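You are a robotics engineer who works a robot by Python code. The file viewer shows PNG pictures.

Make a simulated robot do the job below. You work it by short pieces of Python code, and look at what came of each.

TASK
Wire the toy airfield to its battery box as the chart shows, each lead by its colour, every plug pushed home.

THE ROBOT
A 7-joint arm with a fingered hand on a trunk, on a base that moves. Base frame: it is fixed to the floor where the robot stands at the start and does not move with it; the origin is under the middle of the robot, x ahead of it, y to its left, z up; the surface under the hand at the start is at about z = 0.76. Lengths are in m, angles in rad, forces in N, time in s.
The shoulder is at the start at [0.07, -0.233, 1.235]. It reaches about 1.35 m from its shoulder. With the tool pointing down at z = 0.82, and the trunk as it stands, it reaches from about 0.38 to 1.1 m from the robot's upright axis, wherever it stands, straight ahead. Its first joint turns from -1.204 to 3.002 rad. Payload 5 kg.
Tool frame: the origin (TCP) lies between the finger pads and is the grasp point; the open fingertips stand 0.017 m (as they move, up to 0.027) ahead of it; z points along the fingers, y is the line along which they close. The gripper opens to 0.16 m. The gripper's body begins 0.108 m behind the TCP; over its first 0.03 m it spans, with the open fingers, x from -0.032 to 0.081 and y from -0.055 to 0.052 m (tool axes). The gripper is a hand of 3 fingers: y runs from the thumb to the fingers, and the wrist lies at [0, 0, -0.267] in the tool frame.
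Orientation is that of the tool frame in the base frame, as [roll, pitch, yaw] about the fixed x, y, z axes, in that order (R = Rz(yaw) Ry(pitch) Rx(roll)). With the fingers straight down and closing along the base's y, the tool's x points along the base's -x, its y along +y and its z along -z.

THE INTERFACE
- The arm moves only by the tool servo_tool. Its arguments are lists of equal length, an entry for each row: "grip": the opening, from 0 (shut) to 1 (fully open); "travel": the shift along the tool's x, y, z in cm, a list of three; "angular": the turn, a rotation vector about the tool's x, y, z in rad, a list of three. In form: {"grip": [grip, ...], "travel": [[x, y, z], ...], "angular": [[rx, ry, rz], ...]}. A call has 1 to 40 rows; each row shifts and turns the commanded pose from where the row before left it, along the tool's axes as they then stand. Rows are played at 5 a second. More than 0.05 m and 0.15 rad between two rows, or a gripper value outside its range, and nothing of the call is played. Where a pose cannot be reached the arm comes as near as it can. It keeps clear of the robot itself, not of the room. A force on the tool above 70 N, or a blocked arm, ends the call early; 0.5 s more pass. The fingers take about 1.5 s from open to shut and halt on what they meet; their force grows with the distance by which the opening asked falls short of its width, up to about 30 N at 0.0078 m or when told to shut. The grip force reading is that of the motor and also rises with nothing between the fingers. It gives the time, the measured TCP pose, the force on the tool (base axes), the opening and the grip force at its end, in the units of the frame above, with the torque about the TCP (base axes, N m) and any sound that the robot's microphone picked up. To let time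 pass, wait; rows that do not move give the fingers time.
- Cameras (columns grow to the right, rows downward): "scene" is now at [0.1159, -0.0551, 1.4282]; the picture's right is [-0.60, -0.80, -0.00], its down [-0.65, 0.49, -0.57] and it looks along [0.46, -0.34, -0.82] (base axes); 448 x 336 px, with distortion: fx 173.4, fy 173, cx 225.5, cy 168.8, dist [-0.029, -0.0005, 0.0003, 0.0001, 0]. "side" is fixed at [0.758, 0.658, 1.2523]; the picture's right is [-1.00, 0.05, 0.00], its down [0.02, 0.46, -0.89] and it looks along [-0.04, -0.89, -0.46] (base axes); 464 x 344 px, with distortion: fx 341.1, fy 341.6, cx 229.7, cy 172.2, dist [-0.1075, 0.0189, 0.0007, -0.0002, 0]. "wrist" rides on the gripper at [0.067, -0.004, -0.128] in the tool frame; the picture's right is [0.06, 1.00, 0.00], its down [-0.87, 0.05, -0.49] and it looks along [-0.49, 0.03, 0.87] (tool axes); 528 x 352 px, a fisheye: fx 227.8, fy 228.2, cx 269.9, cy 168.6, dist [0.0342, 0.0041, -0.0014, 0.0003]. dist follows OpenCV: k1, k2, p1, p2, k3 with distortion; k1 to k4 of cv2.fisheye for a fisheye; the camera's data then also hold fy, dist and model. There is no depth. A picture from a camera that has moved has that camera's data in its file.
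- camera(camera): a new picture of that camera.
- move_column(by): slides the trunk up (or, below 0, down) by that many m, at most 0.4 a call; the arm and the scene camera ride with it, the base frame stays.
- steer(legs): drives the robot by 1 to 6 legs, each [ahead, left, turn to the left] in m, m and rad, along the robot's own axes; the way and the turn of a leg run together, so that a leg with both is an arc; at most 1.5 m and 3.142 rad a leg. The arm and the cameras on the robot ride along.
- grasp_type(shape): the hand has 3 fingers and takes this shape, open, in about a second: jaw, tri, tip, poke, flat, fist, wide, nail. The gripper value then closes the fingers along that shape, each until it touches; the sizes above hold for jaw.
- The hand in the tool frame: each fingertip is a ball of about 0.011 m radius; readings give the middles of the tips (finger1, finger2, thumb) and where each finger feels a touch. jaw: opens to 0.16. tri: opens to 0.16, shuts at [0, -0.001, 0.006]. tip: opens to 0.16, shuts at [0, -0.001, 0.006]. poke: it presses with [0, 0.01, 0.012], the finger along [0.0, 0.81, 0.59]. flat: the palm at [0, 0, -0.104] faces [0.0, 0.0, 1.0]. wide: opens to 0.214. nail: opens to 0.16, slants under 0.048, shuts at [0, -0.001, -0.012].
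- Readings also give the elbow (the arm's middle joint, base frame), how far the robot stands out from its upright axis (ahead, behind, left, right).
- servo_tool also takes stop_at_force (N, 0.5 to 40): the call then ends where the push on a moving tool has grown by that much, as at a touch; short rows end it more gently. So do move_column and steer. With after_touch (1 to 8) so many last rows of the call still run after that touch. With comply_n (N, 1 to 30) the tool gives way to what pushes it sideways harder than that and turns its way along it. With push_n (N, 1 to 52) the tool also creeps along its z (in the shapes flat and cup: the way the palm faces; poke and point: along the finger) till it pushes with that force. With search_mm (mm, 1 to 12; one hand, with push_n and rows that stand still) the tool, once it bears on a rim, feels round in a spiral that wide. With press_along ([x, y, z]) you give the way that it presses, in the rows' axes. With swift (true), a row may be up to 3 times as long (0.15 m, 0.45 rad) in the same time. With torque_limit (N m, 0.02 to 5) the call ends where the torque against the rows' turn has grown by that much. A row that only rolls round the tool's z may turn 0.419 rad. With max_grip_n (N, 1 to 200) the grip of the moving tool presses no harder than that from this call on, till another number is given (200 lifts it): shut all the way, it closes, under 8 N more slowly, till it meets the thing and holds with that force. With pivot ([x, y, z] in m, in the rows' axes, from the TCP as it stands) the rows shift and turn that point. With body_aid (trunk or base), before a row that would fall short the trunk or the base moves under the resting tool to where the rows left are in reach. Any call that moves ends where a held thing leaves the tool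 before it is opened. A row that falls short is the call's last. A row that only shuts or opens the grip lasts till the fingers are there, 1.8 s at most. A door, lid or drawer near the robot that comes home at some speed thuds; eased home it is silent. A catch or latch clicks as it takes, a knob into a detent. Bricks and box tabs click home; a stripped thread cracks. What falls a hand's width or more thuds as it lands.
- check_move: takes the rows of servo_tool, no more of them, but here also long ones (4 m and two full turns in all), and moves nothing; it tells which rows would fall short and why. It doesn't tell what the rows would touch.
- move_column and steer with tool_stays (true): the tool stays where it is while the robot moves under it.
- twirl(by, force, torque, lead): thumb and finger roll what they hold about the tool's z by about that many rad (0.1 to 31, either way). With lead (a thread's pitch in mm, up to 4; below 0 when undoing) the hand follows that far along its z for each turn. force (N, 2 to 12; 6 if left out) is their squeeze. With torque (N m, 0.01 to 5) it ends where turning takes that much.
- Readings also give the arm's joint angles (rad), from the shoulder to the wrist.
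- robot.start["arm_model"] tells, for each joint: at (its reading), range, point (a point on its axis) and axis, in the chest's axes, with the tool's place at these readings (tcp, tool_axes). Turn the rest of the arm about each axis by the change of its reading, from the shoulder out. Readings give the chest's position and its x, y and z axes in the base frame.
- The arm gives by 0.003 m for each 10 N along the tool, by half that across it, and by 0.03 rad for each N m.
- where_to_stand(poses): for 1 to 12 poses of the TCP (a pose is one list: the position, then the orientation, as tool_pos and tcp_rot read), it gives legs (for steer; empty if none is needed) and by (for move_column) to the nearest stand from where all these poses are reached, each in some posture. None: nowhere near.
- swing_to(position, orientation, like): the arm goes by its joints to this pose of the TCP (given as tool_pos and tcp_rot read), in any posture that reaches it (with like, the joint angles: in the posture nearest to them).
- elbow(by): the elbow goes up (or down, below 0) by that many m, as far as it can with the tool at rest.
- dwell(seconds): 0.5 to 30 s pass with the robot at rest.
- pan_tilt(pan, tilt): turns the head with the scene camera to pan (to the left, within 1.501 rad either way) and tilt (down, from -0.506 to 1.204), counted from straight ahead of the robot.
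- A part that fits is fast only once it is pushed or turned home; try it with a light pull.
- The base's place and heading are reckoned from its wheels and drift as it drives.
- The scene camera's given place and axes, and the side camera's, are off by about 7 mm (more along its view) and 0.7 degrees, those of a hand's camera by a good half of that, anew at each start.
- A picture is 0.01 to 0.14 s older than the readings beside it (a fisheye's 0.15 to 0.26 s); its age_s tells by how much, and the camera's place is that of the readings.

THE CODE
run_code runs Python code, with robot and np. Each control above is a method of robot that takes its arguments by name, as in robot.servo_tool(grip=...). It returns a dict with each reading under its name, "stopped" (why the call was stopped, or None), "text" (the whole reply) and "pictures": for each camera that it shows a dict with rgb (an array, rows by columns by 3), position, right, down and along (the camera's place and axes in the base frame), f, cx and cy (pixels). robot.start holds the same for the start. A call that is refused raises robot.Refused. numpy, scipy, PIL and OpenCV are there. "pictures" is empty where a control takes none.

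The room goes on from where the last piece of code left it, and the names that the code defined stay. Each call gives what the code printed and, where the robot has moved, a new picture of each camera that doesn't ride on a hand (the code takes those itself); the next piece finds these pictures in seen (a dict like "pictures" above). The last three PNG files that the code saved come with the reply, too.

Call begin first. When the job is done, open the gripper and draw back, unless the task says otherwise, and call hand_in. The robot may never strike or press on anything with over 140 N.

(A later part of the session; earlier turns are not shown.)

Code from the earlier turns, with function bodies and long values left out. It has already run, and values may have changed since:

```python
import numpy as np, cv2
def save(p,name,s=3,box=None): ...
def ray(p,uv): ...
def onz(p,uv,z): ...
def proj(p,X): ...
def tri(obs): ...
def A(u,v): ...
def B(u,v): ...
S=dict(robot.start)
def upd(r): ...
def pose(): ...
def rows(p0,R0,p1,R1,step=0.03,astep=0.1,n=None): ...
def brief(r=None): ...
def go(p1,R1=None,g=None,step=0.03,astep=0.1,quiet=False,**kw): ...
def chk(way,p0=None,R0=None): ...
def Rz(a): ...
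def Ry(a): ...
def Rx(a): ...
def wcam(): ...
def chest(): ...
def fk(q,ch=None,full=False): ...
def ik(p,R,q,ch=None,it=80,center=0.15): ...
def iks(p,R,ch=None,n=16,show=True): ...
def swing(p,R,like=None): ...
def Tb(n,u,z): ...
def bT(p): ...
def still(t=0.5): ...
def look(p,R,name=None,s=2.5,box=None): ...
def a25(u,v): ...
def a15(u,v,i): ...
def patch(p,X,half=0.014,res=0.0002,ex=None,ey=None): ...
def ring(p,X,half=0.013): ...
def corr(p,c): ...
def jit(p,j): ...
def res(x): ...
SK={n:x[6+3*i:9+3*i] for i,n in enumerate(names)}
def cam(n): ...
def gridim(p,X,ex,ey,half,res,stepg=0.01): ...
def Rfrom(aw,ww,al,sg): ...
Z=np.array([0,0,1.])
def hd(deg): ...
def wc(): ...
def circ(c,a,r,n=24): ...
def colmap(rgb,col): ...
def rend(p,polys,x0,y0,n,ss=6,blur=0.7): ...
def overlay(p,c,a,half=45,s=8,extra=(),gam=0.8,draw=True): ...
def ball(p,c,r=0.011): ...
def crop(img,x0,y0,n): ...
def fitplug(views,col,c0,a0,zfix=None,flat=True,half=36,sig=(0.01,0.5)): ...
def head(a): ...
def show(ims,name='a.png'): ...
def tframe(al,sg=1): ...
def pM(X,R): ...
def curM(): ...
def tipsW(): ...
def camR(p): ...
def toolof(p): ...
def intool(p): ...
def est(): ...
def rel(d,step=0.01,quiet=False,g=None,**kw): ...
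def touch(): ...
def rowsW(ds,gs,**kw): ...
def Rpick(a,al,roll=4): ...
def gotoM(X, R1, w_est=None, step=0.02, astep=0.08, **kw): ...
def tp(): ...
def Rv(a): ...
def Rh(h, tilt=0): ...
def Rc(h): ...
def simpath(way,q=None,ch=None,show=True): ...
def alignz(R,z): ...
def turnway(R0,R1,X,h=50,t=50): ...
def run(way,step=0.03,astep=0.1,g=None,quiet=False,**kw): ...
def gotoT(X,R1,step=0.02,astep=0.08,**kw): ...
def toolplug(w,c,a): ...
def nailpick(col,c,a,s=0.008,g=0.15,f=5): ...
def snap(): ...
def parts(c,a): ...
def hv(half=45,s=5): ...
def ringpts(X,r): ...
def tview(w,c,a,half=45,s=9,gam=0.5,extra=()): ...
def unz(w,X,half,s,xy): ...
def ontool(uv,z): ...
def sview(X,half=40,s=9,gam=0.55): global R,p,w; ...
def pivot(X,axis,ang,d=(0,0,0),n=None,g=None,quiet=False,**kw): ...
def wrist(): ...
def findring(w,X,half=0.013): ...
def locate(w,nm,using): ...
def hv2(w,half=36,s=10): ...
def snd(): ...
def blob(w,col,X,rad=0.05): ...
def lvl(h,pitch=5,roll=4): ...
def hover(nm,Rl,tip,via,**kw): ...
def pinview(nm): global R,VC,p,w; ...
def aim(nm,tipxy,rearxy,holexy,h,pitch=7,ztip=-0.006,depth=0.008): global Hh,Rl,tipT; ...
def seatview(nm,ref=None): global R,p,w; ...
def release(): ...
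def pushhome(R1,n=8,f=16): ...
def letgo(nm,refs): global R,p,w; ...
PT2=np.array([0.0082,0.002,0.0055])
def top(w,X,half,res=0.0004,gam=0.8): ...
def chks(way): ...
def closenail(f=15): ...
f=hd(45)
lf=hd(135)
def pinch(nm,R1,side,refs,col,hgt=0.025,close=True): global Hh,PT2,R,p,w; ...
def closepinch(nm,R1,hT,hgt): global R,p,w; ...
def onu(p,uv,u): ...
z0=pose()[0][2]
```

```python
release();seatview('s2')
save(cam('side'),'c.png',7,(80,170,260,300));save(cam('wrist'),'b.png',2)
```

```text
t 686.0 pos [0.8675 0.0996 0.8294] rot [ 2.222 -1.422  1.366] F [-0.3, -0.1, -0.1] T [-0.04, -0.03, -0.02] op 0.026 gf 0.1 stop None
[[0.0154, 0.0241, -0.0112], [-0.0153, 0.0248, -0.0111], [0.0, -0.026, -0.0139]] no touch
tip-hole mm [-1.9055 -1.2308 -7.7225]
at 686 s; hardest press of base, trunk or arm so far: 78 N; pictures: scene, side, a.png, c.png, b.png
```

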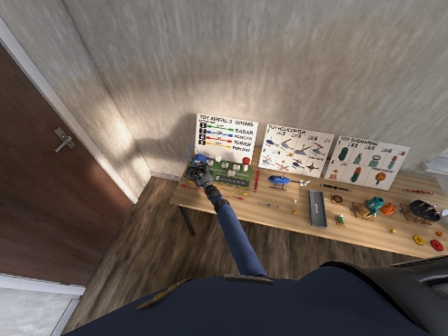

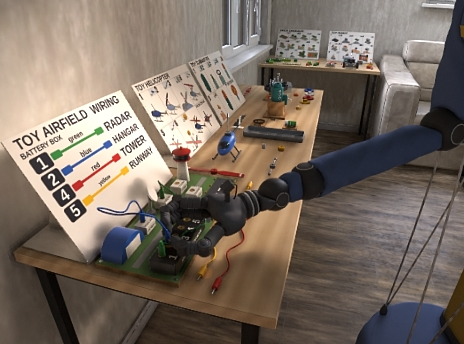

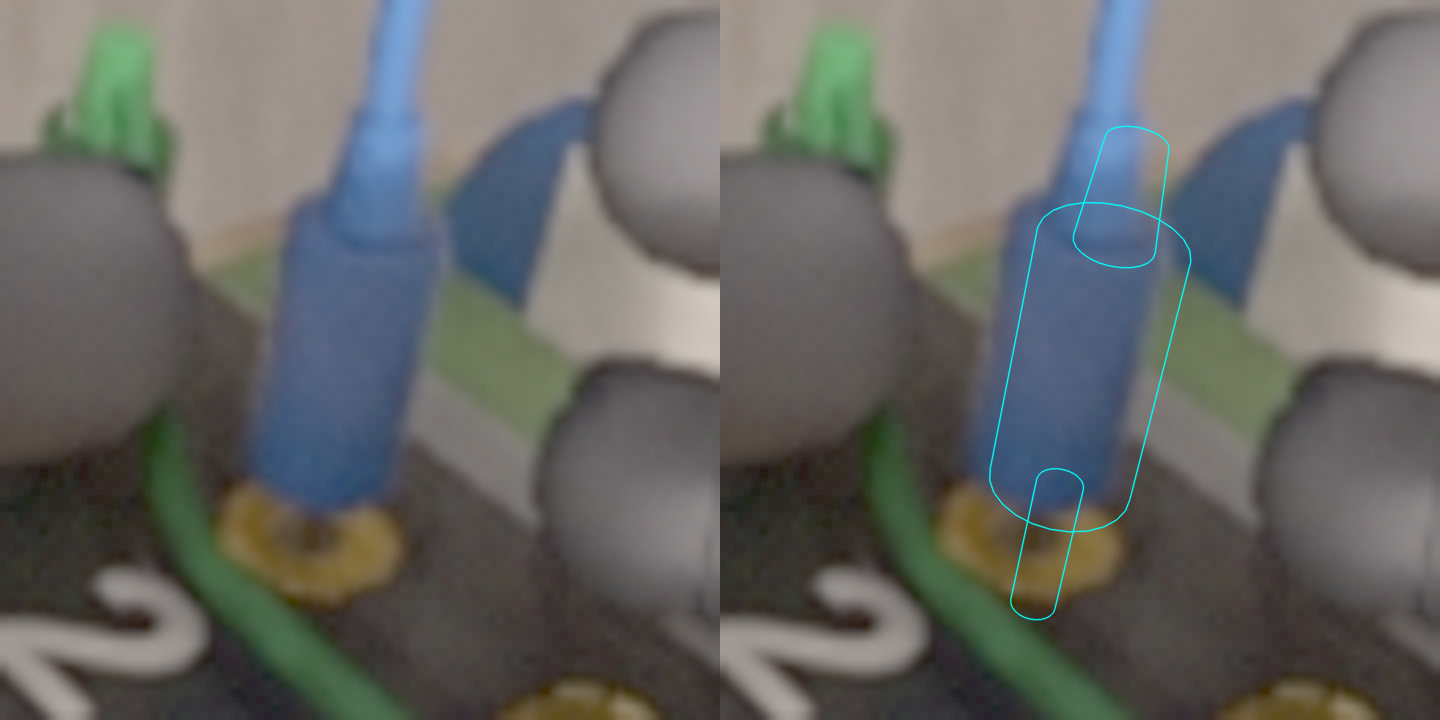

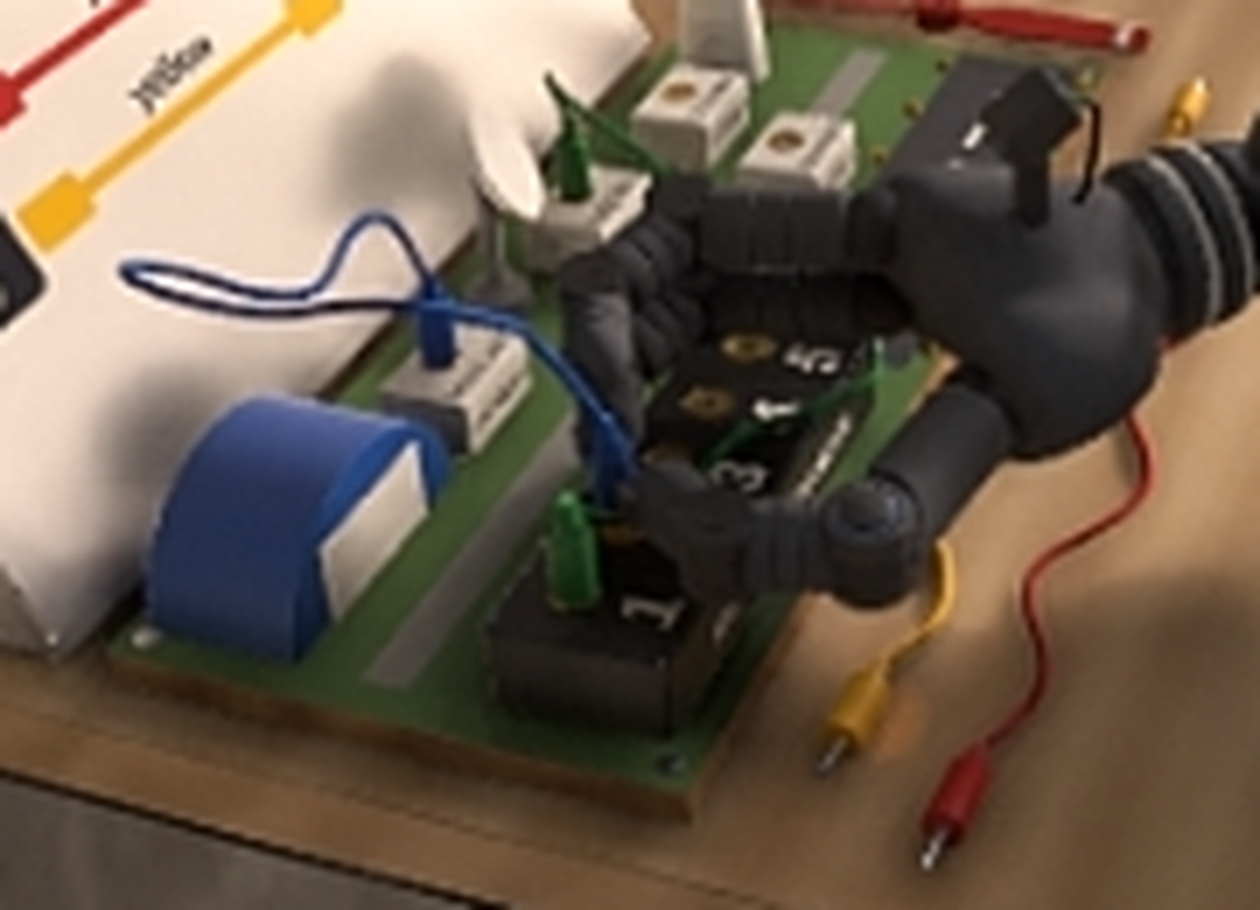

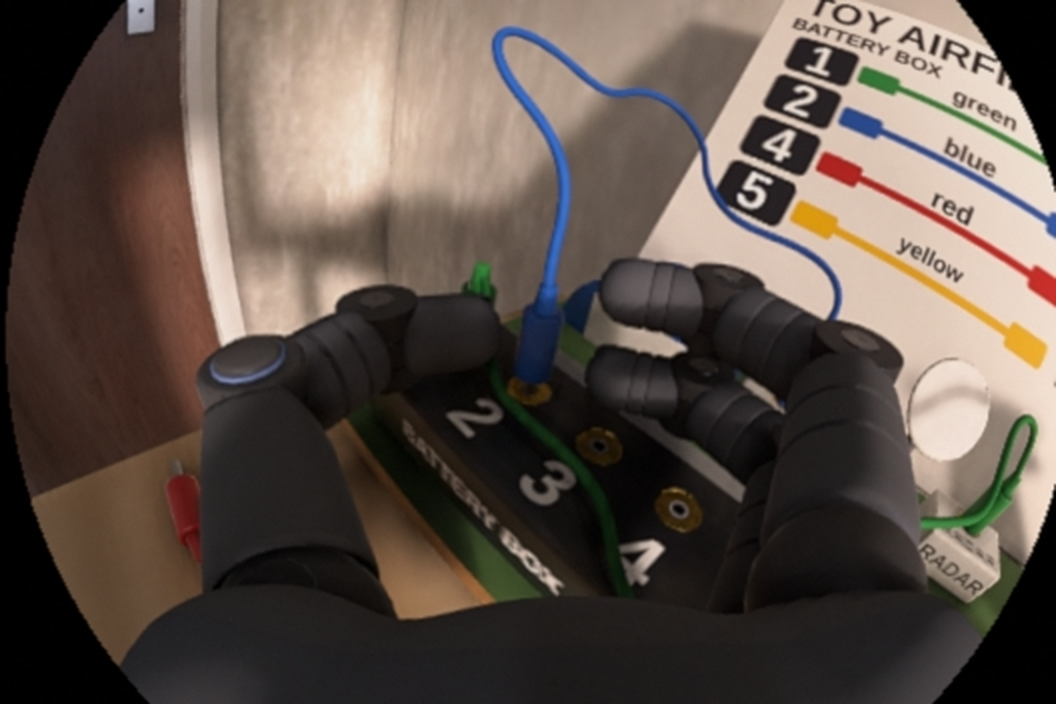

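```python
p0=pose()[0]
go(p0-0.02*f+0.012*Z,quiet=True);go(p0-0.04*f+0.07*Z,quiet=True)
R1=Rc(-110)
way=[(Tb(.70,.33,.92),pose()[1])]+turnway(pose()[1],R1,Tb(.70,.34,.93))
print(chks(way+[(SK['s2']+0.1*Z,R1),(SK['s2']+0.02*Z,R1)]));print(S['joint angles'])
```

```text
(21, 'every row is in reach')
[-0.028, -0.108, -0.229, 1.588, -0.201, -0.129, 1.342]
at 688 s; hardest press of base, trunk or arm so far: 78 N; pictures: scene, side
```

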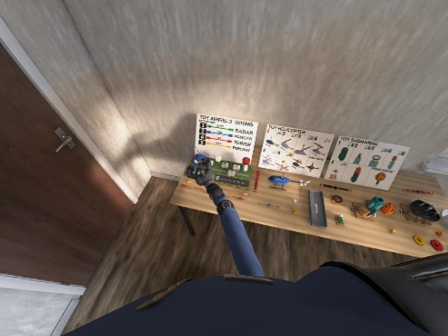

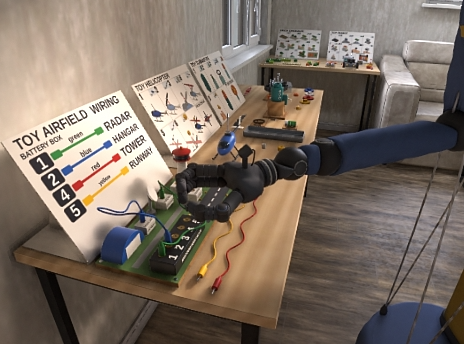

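```python
run(way)
upd(robot.grasp_type(shape='tip'))
rowsW([[0,0,0]]*6,[0.22]*6);tp()
go(Tb(.76,.38,.93),quiet=True);still()
save(cam('side'),'b.png',5,(70,150,310,330))
save(cam('wrist'),'a.png',2)
```

```text
t 699.9 pos [0.7739 0.0787 0.9285] rot [-3.138  0.011 -2.273] F [-1.1, -0.6, 0.0] T [0.0, -0.03, 0.03] op 0.0262 gf 0.1 stop None
[1.251, 0.204, -1.539, 1.384, -1.468, -0.312, 0.288] [ 0.67 -0.08  1.34]
t 704.5 pos [0.7738 0.0792 0.9288] rot [-3.137  0.004 -2.27 ] F [0.7, 0.4, 0.6] T [-0.03, 0.0, 0.02] op 0.0342 gf 0.1 stop None
[[0.015, 0.0282, 0.0062], [-0.0146, 0.0283, 0.0074], [-0.0006, -0.0299, 0.0052]] no touch
at 707 s; hardest press of base, trunk or arm so far: 78 N; pictures: scene, side, b.png, a.png
```

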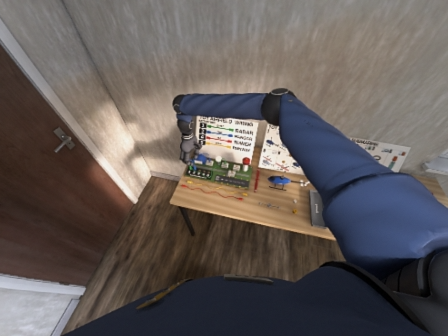

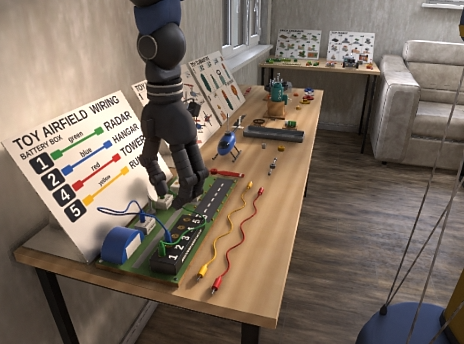

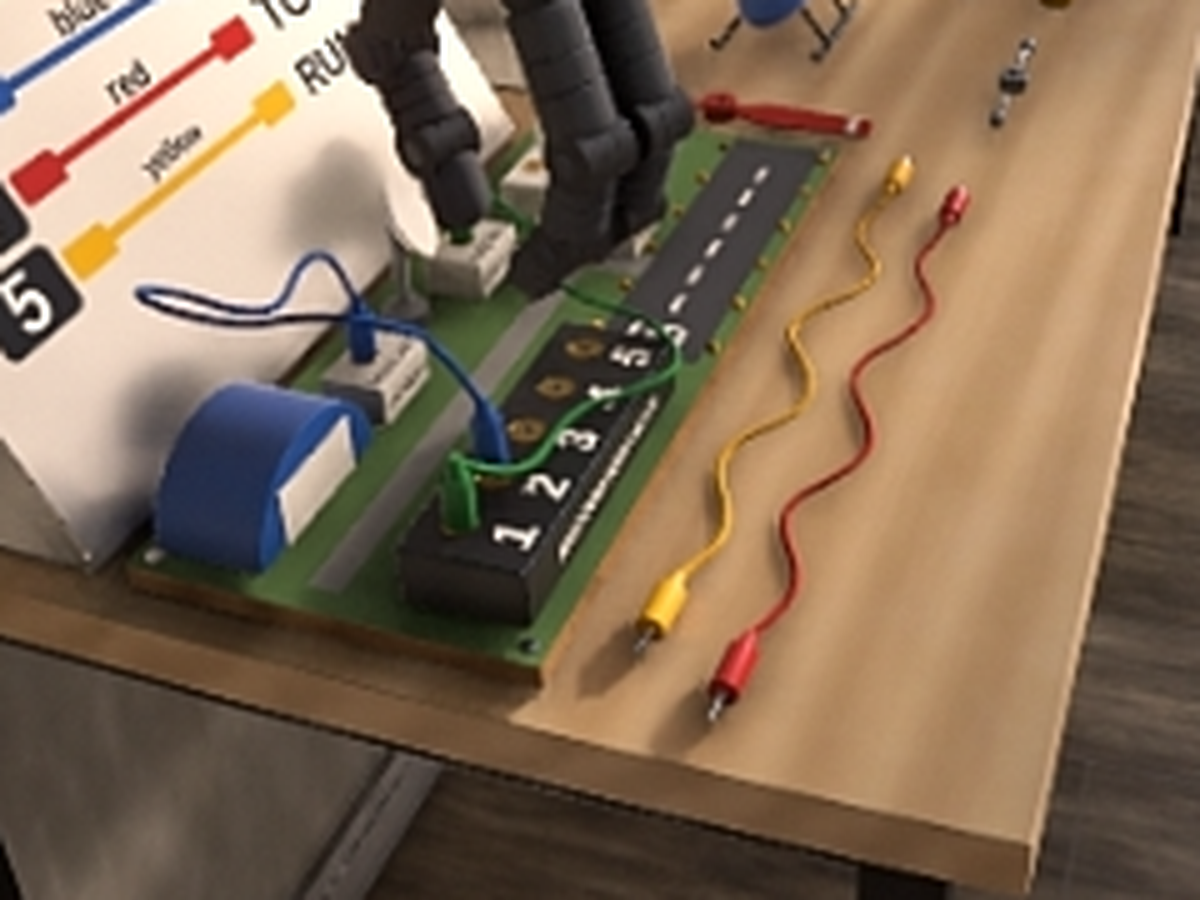

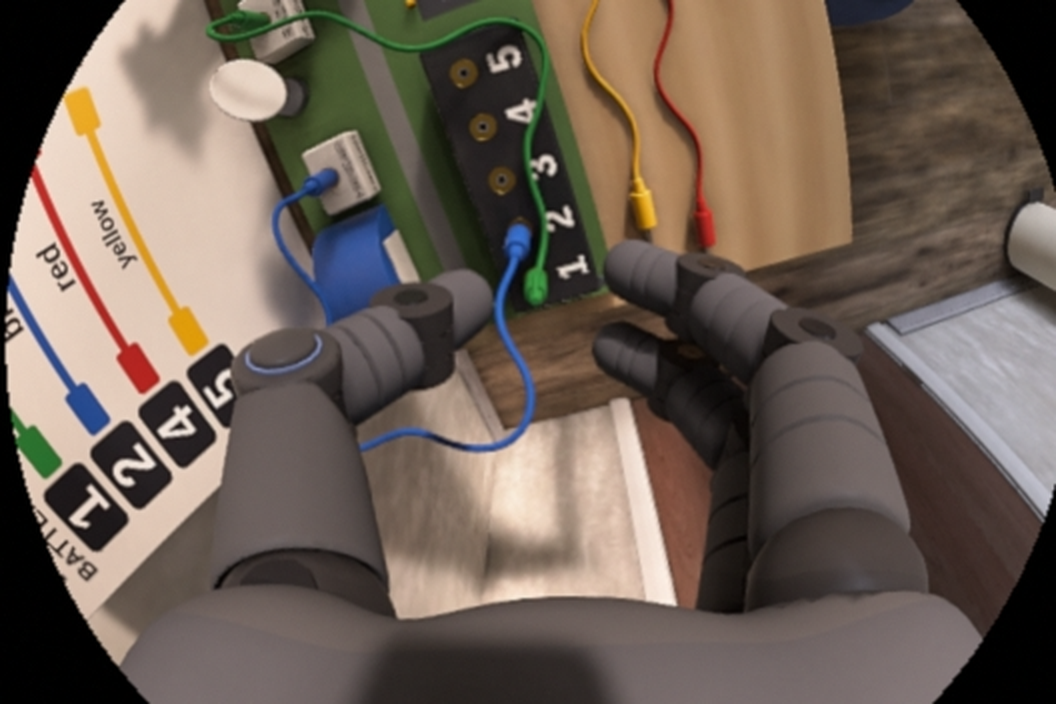

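```python
hT=pinch('s2',R1,-1,['s3','s4','s5'],'blue',0.027,close=False)
save(cam('side'),'b.png',7,(100,170,260,300))
```

```text
offset mm [-0.6  2.6  0. ] 3
offset mm [-0.6  1.1  0. ] 3
[[0.0142, 0.0249, 0.0062], [-0.015, 0.0249, 0.0054], [-0.0002, -0.0252, 0.0048]] no touch
offset mm [-0.1  1.6  0. ] 3
axis in tool [-0.0079  0.0009  0.0038]
at 714 s; hardest press of base, trunk or arm so far: 78 N; pictures: scene, side, a.png, b.png
```

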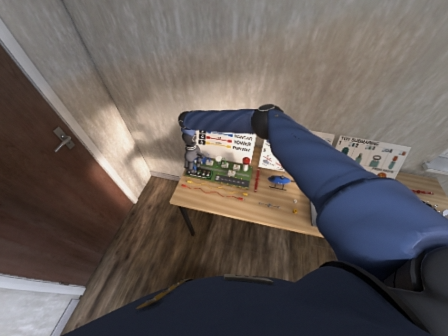

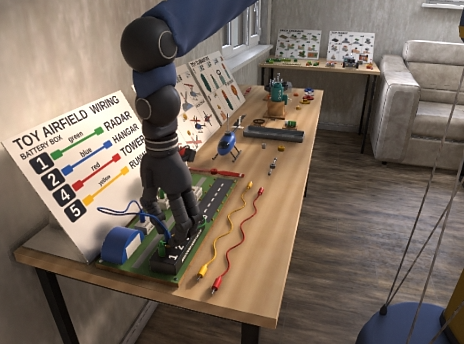

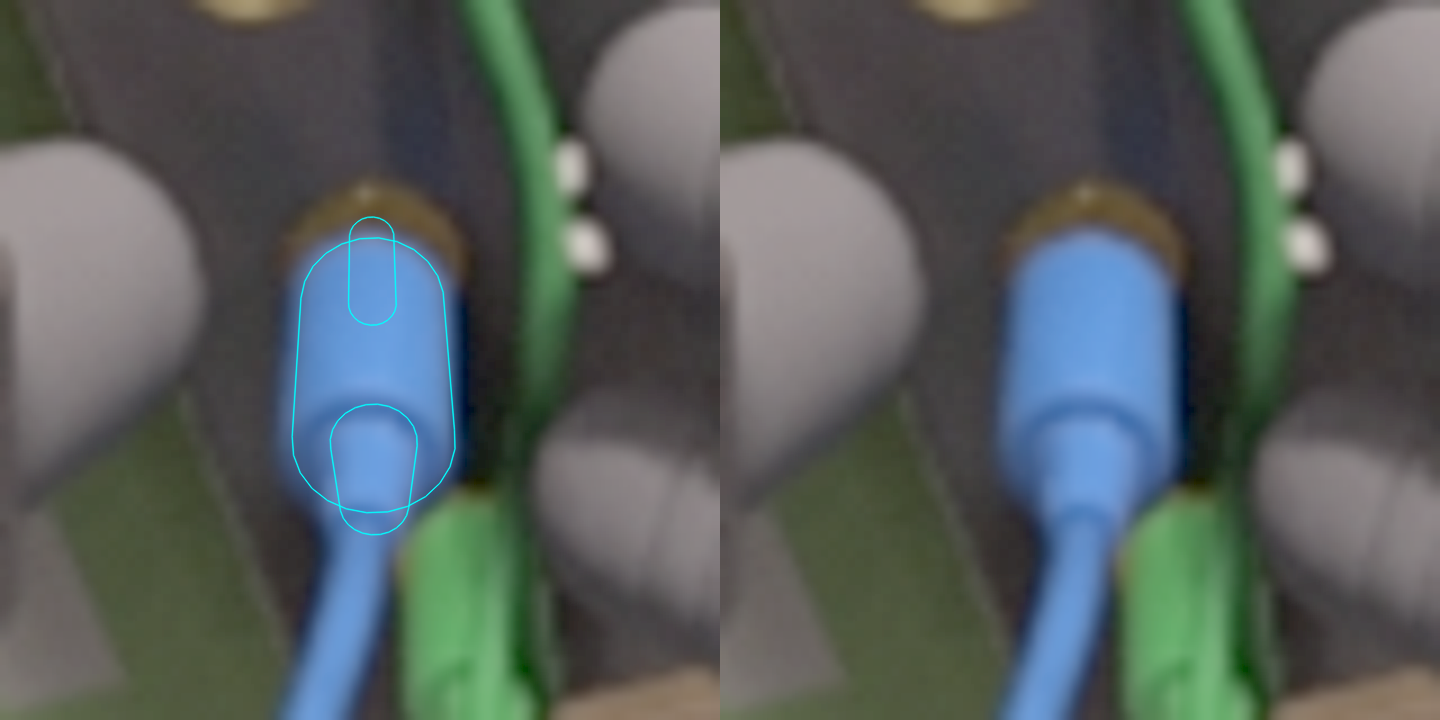

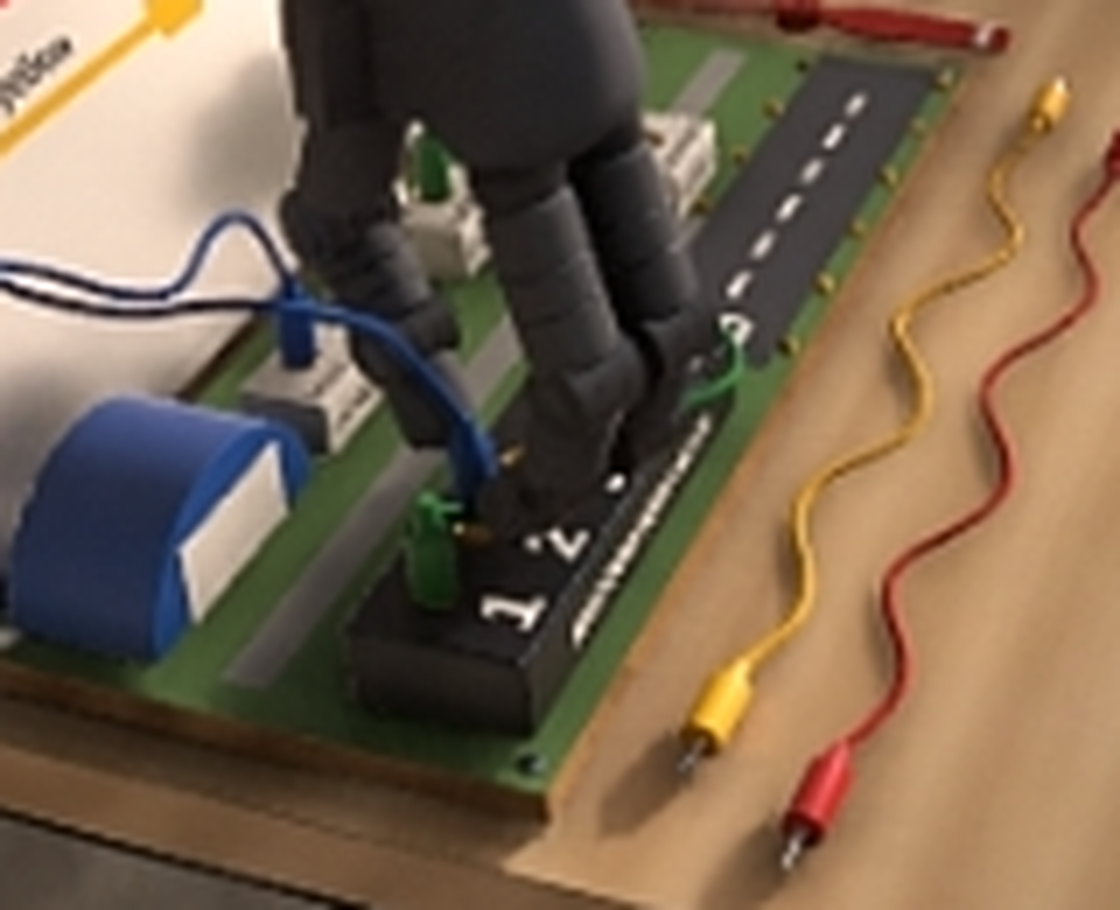

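```python
hT[0]-=0.0005
i1=closepinch('s2',R1,hT,0.027)
rowsW([R1@np.array([0,-0.0006,0])]*3+[[0,0,0]]*2,[0]*5,max_grip_n=22);tp();print(R1.T@np.array(S['mean force']))
w,p,R=est();Hh=locate(w,'s2',['s3','s4','s5']);print(toolplug(w,Hh+0.027*Z,-Z)[0]);i2=overlay(w,Hh+0.019*Z,-Z,half=40,s=9,gam=0.55,draw=True)
show([i1,i2])
```

```text
t 715.5 pos [0.8569 0.0922 0.8331] rot [-3.138 -0.003 -2.269] F [-0.8, 1.1, -0.4] T [0.01, 0.0, 0.02] op 0.0099 gf 5.1 stop None
[[0.0155, 0.0124, 0.0052], [-0.0154, 0.0158, 0.006], [0.0003, -0.0142, 0.0044]] [None, [-0.0127, 0.0061, 0.0059], [-0.0058, -0.0053, 0.0035]]
[-0.2832  0.3159  0.06  ]
axis in tool [-0.0084  0.0021  0.0039]
t 716.9 pos [0.86   0.0902 0.8335] rot [-3.139 -0.004 -2.268] F [-1.8, 2.3, -0.5] T [0.08, 0.0, 0.02] op 0.0059 gf 21.9 stop None
[[0.0152, 0.0035, 0.0023], [-0.0154, 0.0158, 0.006], [0.0, -0.0088, 0.0017]] [None, [-0.0115, 0.009, 0.0054], [-0.0038, -0.0019, 0.0029]]
[-1.0178  2.303  -0.13  ]
offset mm [-1.5  0.6  0. ] 3
[-0.0081  0.0033  0.0032]
at 717 s; hardest press of base, trunk or arm so far: 78 N; pictures: scene, side, a.png
```

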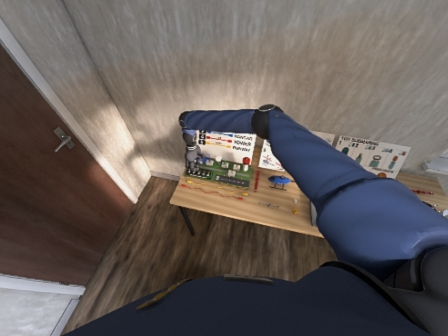

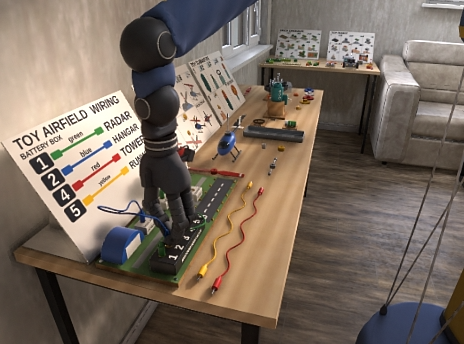

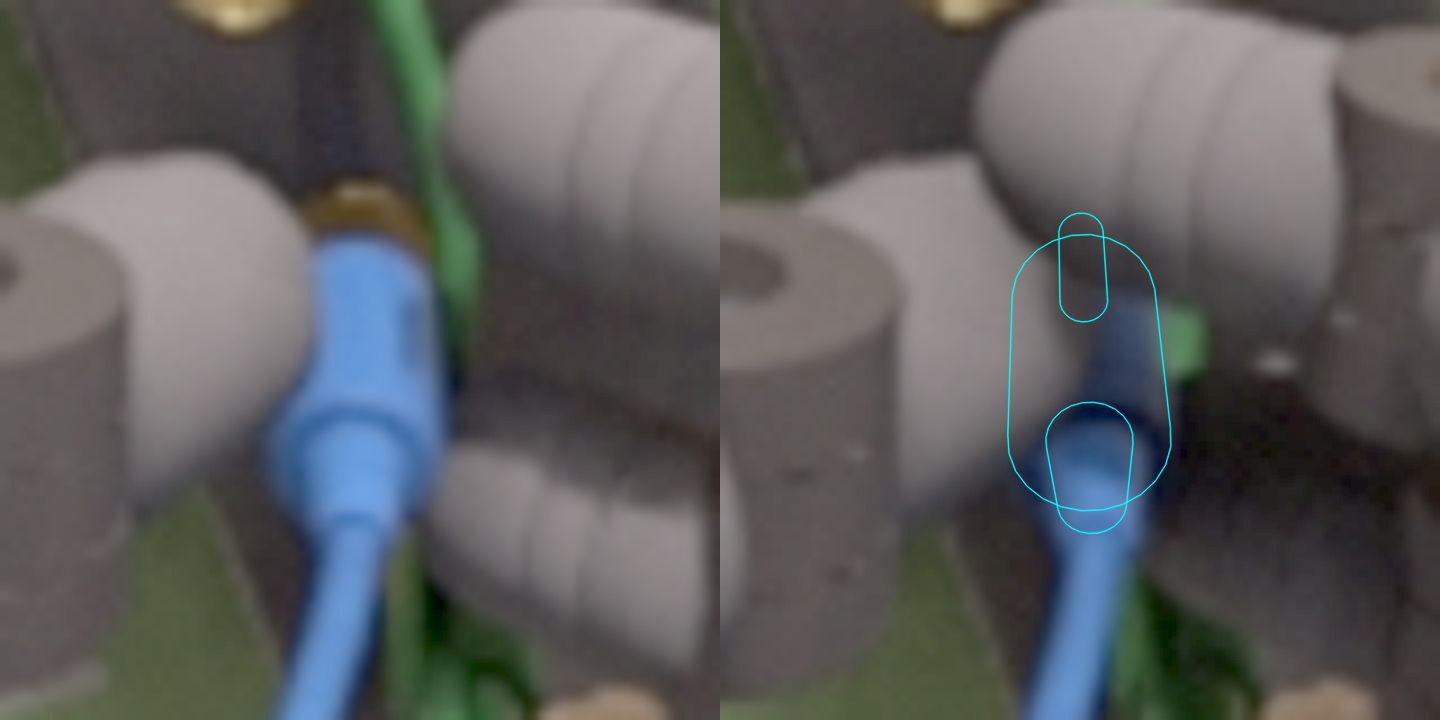

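```python
rowsW([R1@np.array([-0.0002,0.0005,0])]+[[0,0,0]]*2,[0]*3)
ok=pushhome(R1,n=9,f=24);print(ok);tp()
w,p,R=est();print(bT(p));show([hv2(w)]);save(cam('side'),'c.png',12,(130,210,200,270))
```

```text
t 717.6 pos [0.8601 0.0905 0.8336] rot [-3.137 -0.004 -2.271] F [-1.3, 1.1, -0.3] T [0.05, 0.0, 0.04] op 0.0059 gf 22.0 stop None
t 718.5 pos [0.8583 0.0909 0.832 ] rot [-3.137 -0.004 -2.271] F [0.0, 0.0, 3.6] T [0.05, 0.03, 0.01] op 0.0046 gf 24.7 stop None
   [ 0.4797  1.0073 -2.66  ] [] [None, [-0.0123, 0.0093, 0.0066], [-0.0023, -0.0017, 0.0021]]
t 719.4 pos [0.8584 0.0909 0.8316] rot [-3.137 -0.002 -2.271] F [-0.4, 0.5, 5.3] T [0.13, -0.01, 0.01] op 0.0046 gf 23.6 stop None
   [ 0.1096  1.7486 -5.3   ] [] [None, [-0.012, 0.0089, 0.006], [-0.0034, -0.002, 0.003]]
t 720.3 pos [0.8585 0.0908 0.8304] rot [-3.141 -0.001 -2.271] F [-0.8, -0.3, 9.3] T [0.12, -0.01, 0.01] op 0.0047 gf 23.9 stop None
   [ 0.4191  0.8884 -9.07  ] [] [None, [-0.0122, 0.0088, 0.0061], [-0.0031, -0.0019, 0.0032]]
t 721.2 pos [0.8585 0.0907 0.83  ] rot [-3.141  0.001 -2.271] F [-1.0, 0.4, 11.8] T [0.17, 0.0, 0.01] op 0.0049 gf 24.1 stop None
   [  0.0184   0.5198 -11.64  ] [] [None, [-0.0119, 0.0095, 0.006], [-0.0034, -0.0027, 0.0022]]
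t 722.1 pos [0.8577 0.0909 0.8299] rot [-3.141  0.001 -2.271] F [-1.5, -1.5, 15.7] T [0.19, -0.02, 0.04] op 0.0044 gf 24.1 stop None
   [  2.2411   0.5084 -14.34  ] [] [None, [-0.0118, 0.009, 0.0059], [-0.002, -0.0018, 0.003]]
t 723.0 pos [0.8579 0.0911 0.8299] rot [-3.138  0.004 -2.27 ] F [-1.4, -2.4, 19.7] T [0.23, -0.05, -0.03] op 0.0053 gf 24.0 stop None
   [  2.5498  -0.5861 -18.59  ] [] [None, [-0.0114, 0.0087, 0.0062], [-0.0027, -0.0014, 0.0018]]
False
[[0.0151, 0.0026, 0.0021], [-0.0155, 0.0155, 0.0067], [-0.0005, -0.0085, 0.0021]] [None, [-0.0114, 0.0087, 0.0062], [-0.0027, -0.0014, 0.0018]]
[0.7766 0.3787 0.8302]
at 723 s; hardest press of base, trunk or arm so far: 78 N; pictures: scene, side, a.png, c.png
```

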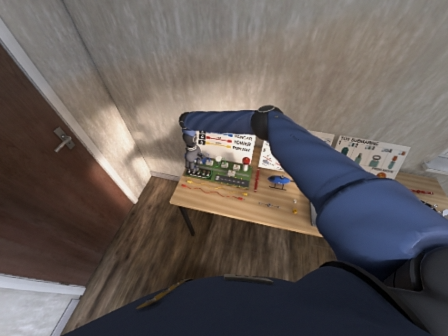

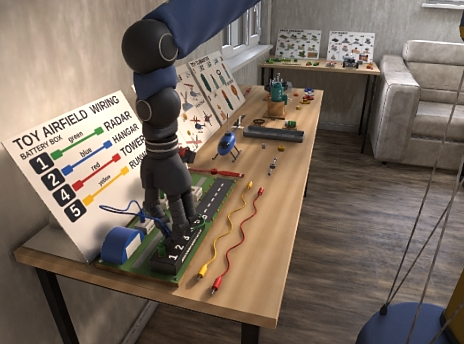

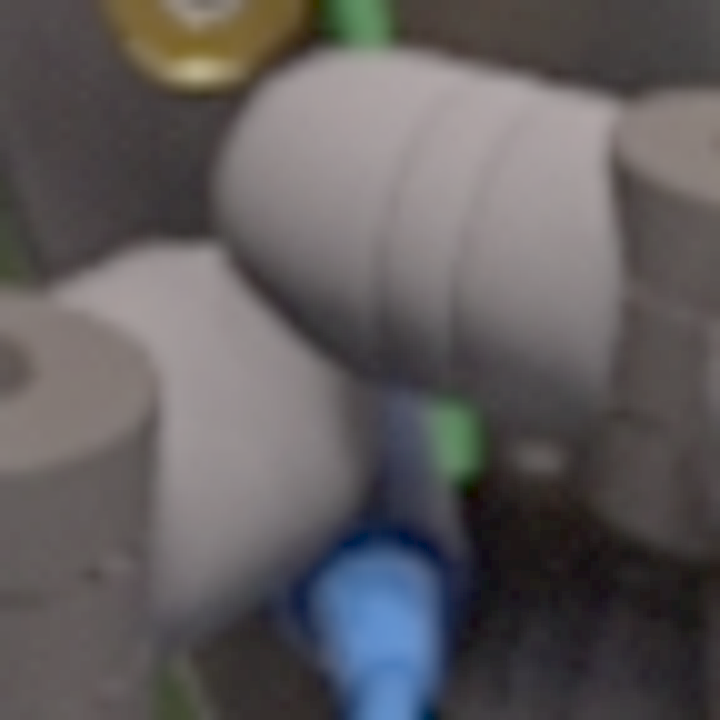

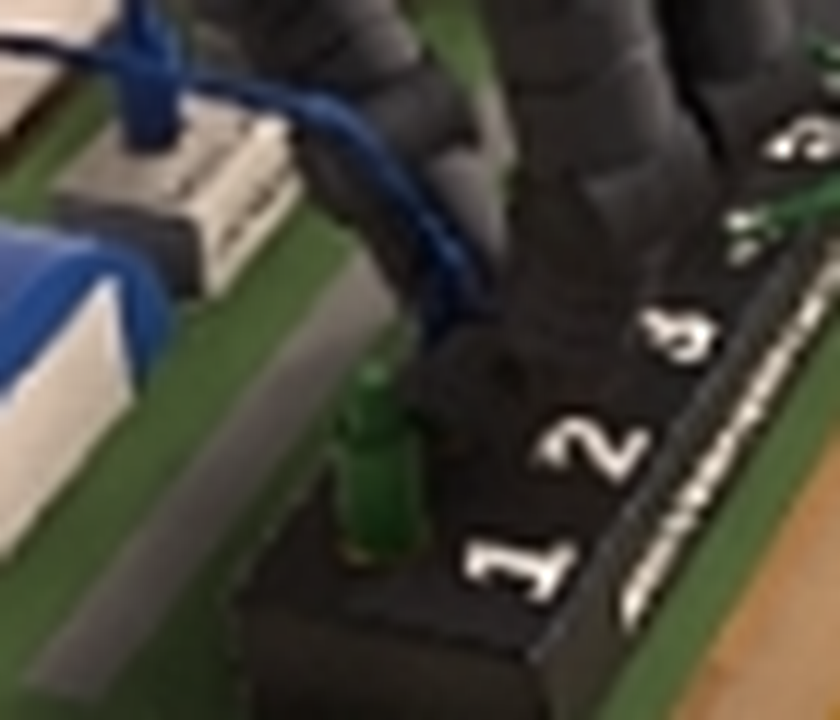

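```python
rowsW([0.0015*Z]*5+[[0,0,0]],[0]*6);print(S['wrist_force'])
letgo('s2',['s3','s4','s5'])
save(cam('side'),'c.png',12,(130,210,200,270))
```

```text
t 724.3 pos [0.8586 0.0903 0.8294] rot [-3.139 -0.003 -2.27 ] F [-0.4, -1.8, 4.9] T [0.08, 0.01, -0.01] op 0.005 gf 24.1 stop None
[-0.4, -1.8, 4.9]
t 726.2 pos [0.8579 0.0898 0.833 ] rot [-3.139 -0.004 -2.27 ] F [-0.2, 0.2, 0.1] T [-0.02, 0.0, -0.02] op 0.0276 gf 0.0 stop None
[[0.015, 0.0236, 0.0068], [-0.0151, 0.0237, 0.0063], [-0.0008, -0.0265, 0.0047]] no touch
[]
offset mm [-0.4  1.6  0. ] 3
at 726 s; hardest press of base, trunk or arm so far: 78 N; pictures: scene, side, a.png, c.png
```

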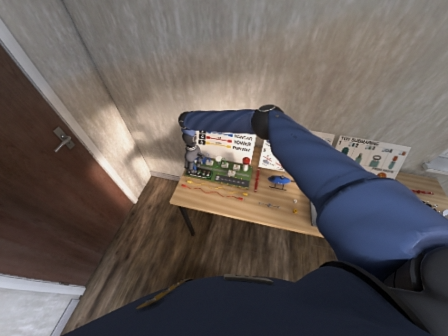

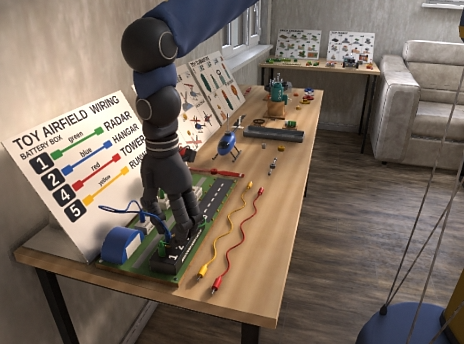

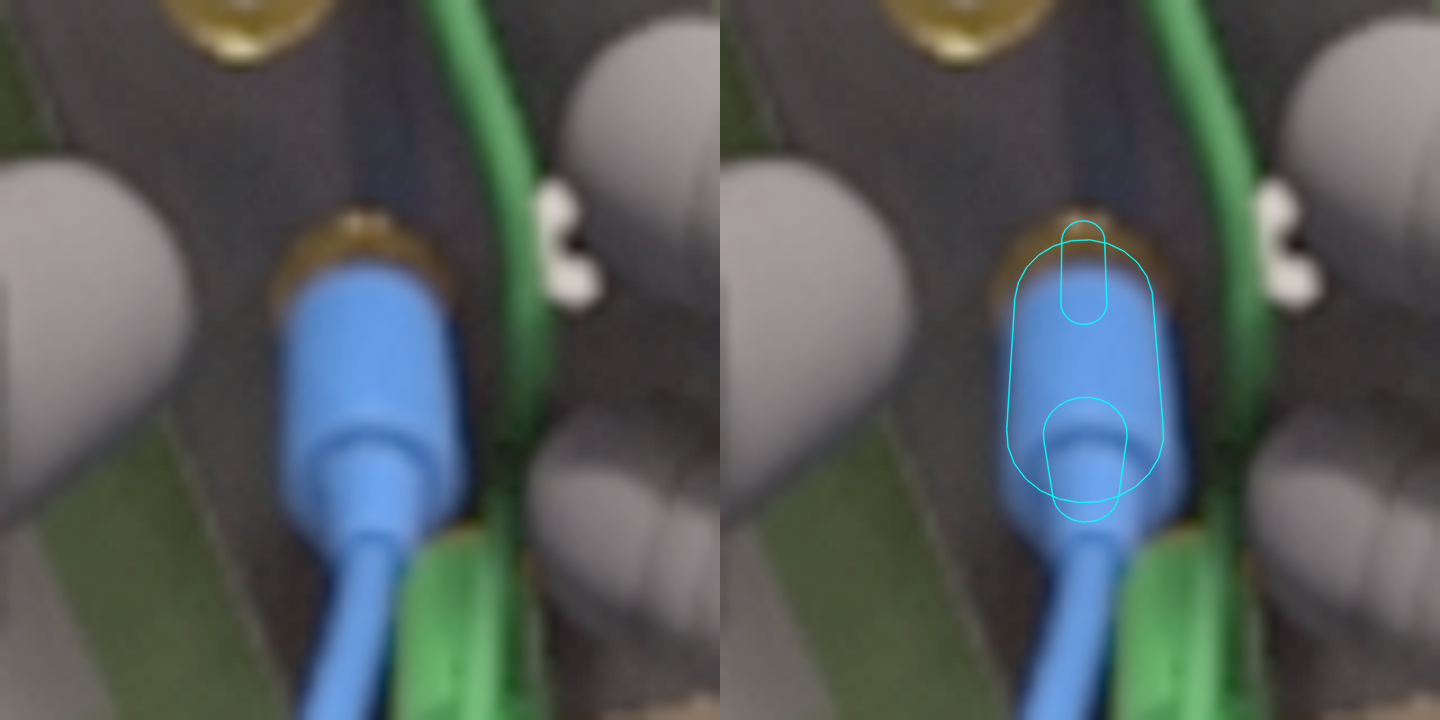

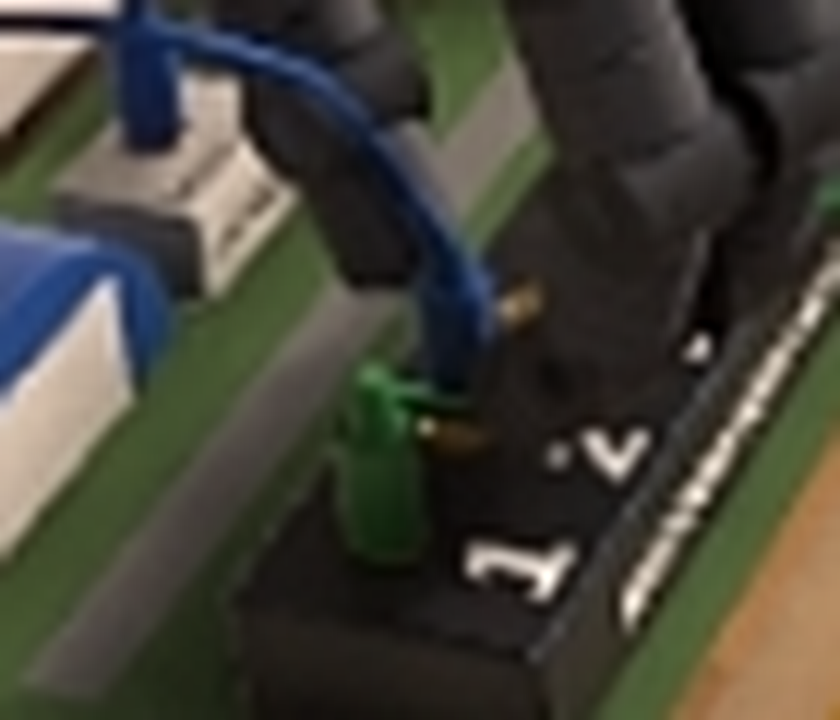

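```python
hgt=0.031
gotoT(Hh+hgt*Z-R1@PT2,R1,step=0.004,quiet=True);still()
w,p,R=est();Hh=locate(w,'s2',['s3','s4','s5']);hT=toolplug(w,Hh+hgt*Z,-Z)[0];print(hT)
i1=closepinch('s2',R1,hT,hgt)
rowsW([R1@np.array([0,-0.0004,0])]*3+[[0,0,0]]*3,[0]*6,max_grip_n=16);tp();print(R1.T@np.array(S['mean force']))
w,p,R=est();Hh=locate(w,'s2',['s3','s4','s5']);print(toolplug(w,Hh+hgt*Z,-Z)[0]);i2=overlay(w,Hh+0.019*Z,-Z,half=40,s=9,gam=0.55,draw=True)
show([i1,i2])
```

```text
offset mm [-1.8  1.7  0. ] 3
[-0.0093  0.0005  0.004 ]
t 730.2 pos [0.8566 0.0904 0.8376] rot [ 3.139  0.004 -2.27 ] F [-0.5, 0.0, -0.2] T [0.0, -0.01, -0.01] op 0.0086 gf 3.8 stop None
[[0.0148, 0.0126, 0.0045], [-0.0149, 0.0139, 0.0055], [0.0, -0.014, 0.0037]] [None, [-0.012, 0.0057, 0.0057], [-0.0057, -0.0046, 0.0057]]
[-0.023   0.0193  0.16  ]
axis in tool [-0.0081  0.003   0.0053]
t 731.8 pos [0.8583 0.0911 0.8372] rot [ 3.139  0.004 -2.27 ] F [-0.4, 0.3, 0.8] T [-0.02, 0.04, 0.02] op 0.0057 gf 16.0 stop None
[[0.0149, 0.0031, 0.0022], [-0.0157, 0.0147, 0.0058], [-0.0004, -0.0103, 0.0038]] [None, [-0.0112, 0.0079, 0.0061], [-0.0055, -0.0029, 0.0048]]
[-0.2992  0.4991 -0.07  ]
offset mm [-1.4  1.1  0. ] 3
[-0.0083  0.0025  0.0049]
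at 732 s; hardest press of base, trunk or arm so far: 78 N; pictures: scene, side, a.png
```

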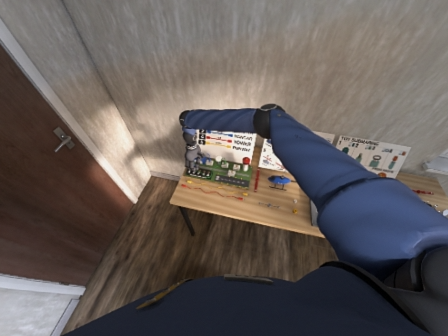

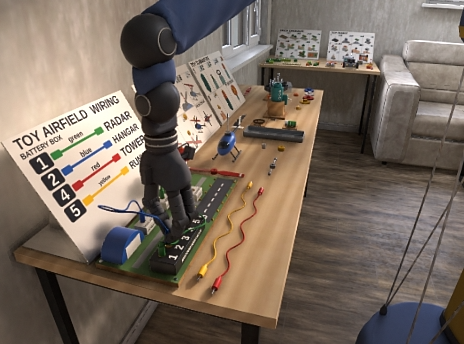

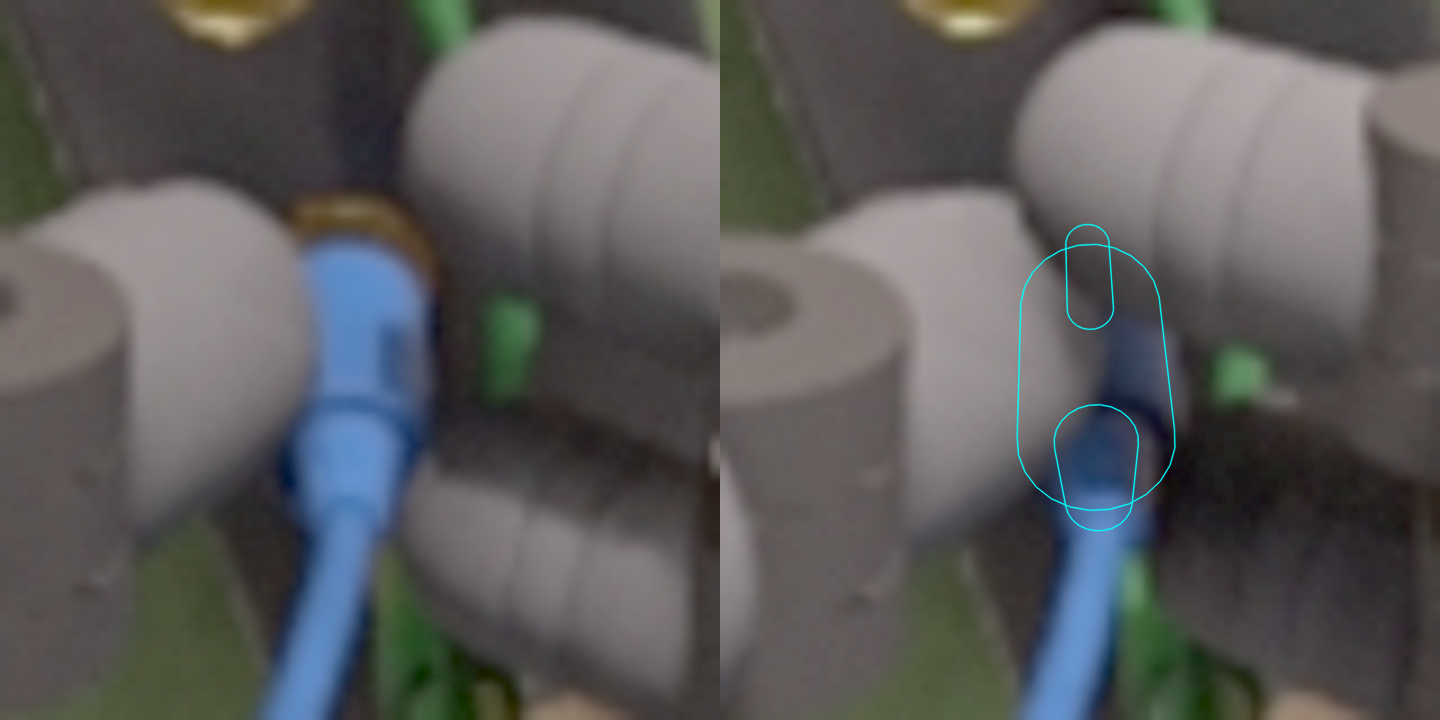

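```python
def pushhome(R1,n=8,f=16,gain=0.0002,fmax=18):
    got=False
    for i in range(n):
        Fl=np.array(S.get('mean force',[0,0,0]),float);Fl[2]=0
        d=np.clip(Fl*gain,-0.0006,0.0006)
        r=rowsW([-0.001*Z+d,-0.001*Z]+[[0,0,0]]*3,[0]*5,max_grip_n=f);print('  ',R1.T@np.array(S['mean force']),snd(),S.get('touch'))
        if snd(): got=True;break
        if r['stopped'] or S['mean force'][2]>fmax or 'touch:' not in S['text']: break
    if got:
        rowsW([-0.0005*Z]*2+[[0,0,0]]*2,[0]*4);print('  ',R1.T@np.array(S['mean force']),snd())
    return got
ok=pushhome(R1,n=9,f=18);print(ok);tp()
w,p,R=est();print(bT(p));show([hv2(w)]);save(cam('side'),'c.png',12,(130,210,200,270))
```

```text
t 732.9 pos [0.8587 0.091  0.8362] rot [ 3.139  0.006 -2.27 ] F [0.0, 0.1, 2.7] T [0.06, 0.01, 0.04] op 0.005 gf 18.0 stop None
   [ 0.1223  0.9547 -3.16  ] [] [None, [-0.0121, 0.0085, 0.0059], [-0.0052, -0.0032, 0.0041]]
t 734.0 pos [0.8583 0.0914 0.8359] rot [ 3.139  0.006 -2.27 ] F [0.2, -0.6, 4.9] T [0.06, -0.02, 0.03] op 0.005 gf 17.3 stop None
   [ 0.8666  0.3172 -5.41  ] [] [None, [-0.0117, 0.0083, 0.0061], [-0.0043, -0.0033, 0.0039]]
t 735.1 pos [0.8593 0.091  0.8353] rot [ 3.138  0.006 -2.271] F [-1.2, 0.7, 10.0] T [0.1, -0.04, -0.01] op 0.0051 gf 18.3 stop None
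   [ 0.3839  0.3175 -9.12  ] [] [None, [-0.0123, 0.0076, 0.0063], [-0.005, -0.0026, 0.0034]]
t 736.2 pos [0.8597 0.0906 0.8358] rot [ 3.138  0.007 -2.271] F [-1.5, 0.4, 11.8] T [0.12, -0.03, -0.01] op 0.0052 gf 18.2 stop None
   [  1.3783   0.5536 -11.85  ] [] [None, [-0.013, 0.0079, 0.0056], [-0.0055, -0.0035, 0.0022]]
t 737.3 pos [0.8594 0.0891 0.8339] rot [ 3.138  0.007 -2.271] F [-0.6, -0.7, 14.2] T [0.16, -0.02, -0.05] op 0.0059 gf 17.8 stop None
   [  0.8938   0.4118 -14.47  ] [] [None, [-0.0126, 0.0086, 0.0057], [-0.0052, -0.0018, 0.003]]
t 738.4 pos [0.8579 0.0893 0.8323] rot [ 3.138  0.007 -2.271] F [-0.8, 0.0, 14.5] T [0.17, -0.06, 0.05] op 0.0059 gf 17.9 stop None
   [  1.5999   0.211  -14.73  ] [] [None, [-0.0127, 0.0094, 0.0062], [-0.0043, -0.0022, 0.0033]]
t 739.5 pos [0.8576 0.0883 0.8271] rot [ 3.138  0.006 -2.271] F [-2.2, -1.4, 7.6] T [0.1, -0.01, 0.03] op 0.0049 gf 18.4 stop None
   [ 3.5571  0.0699 -9.46  ] [] [None, [-0.0122, 0.0079, 0.006], [-0.0039, -0.0024, 0.0034]]
t 740.6 pos [0.8575 0.0886 0.8259] rot [ 3.137  0.008 -2.27 ] F [-2.2, -2.7, 12.5] T [0.17, -0.01, 0.0] op 0.0052 gf 17.9 stop None
   [  2.6365   0.0461 -11.56  ] [] [None, [-0.0135, 0.008, 0.0056], [-0.0043, -0.0022, 0.0027]]
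t 741.7 pos [0.8569 0.0887 0.8243] rot [ 3.137  0.008 -2.27 ] F [-2.4, -0.7, 9.9] T [0.16, -0.04, 0.01] op 0.0052 gf 17.9 stop None
   [  2.3941   0.7063 -10.8   ] [] [None, [-0.0126, 0.0087, 0.0059], [-0.0039, -0.0018, 0.002]]
False
[[0.0149, 0.0031, 0.0022], [-0.0157, 0.0147, 0.0058], [0.0, -0.0083, 0.0019]] [None, [-0.0126, 0.0087, 0.0059], [-0.0039, -0.0018, 0.002]]
[0.7757 0.3771 0.8245]
at 742 s; hardest press of base, trunk or arm so far: 78 N; pictures: scene, side, a.png, c.png
```

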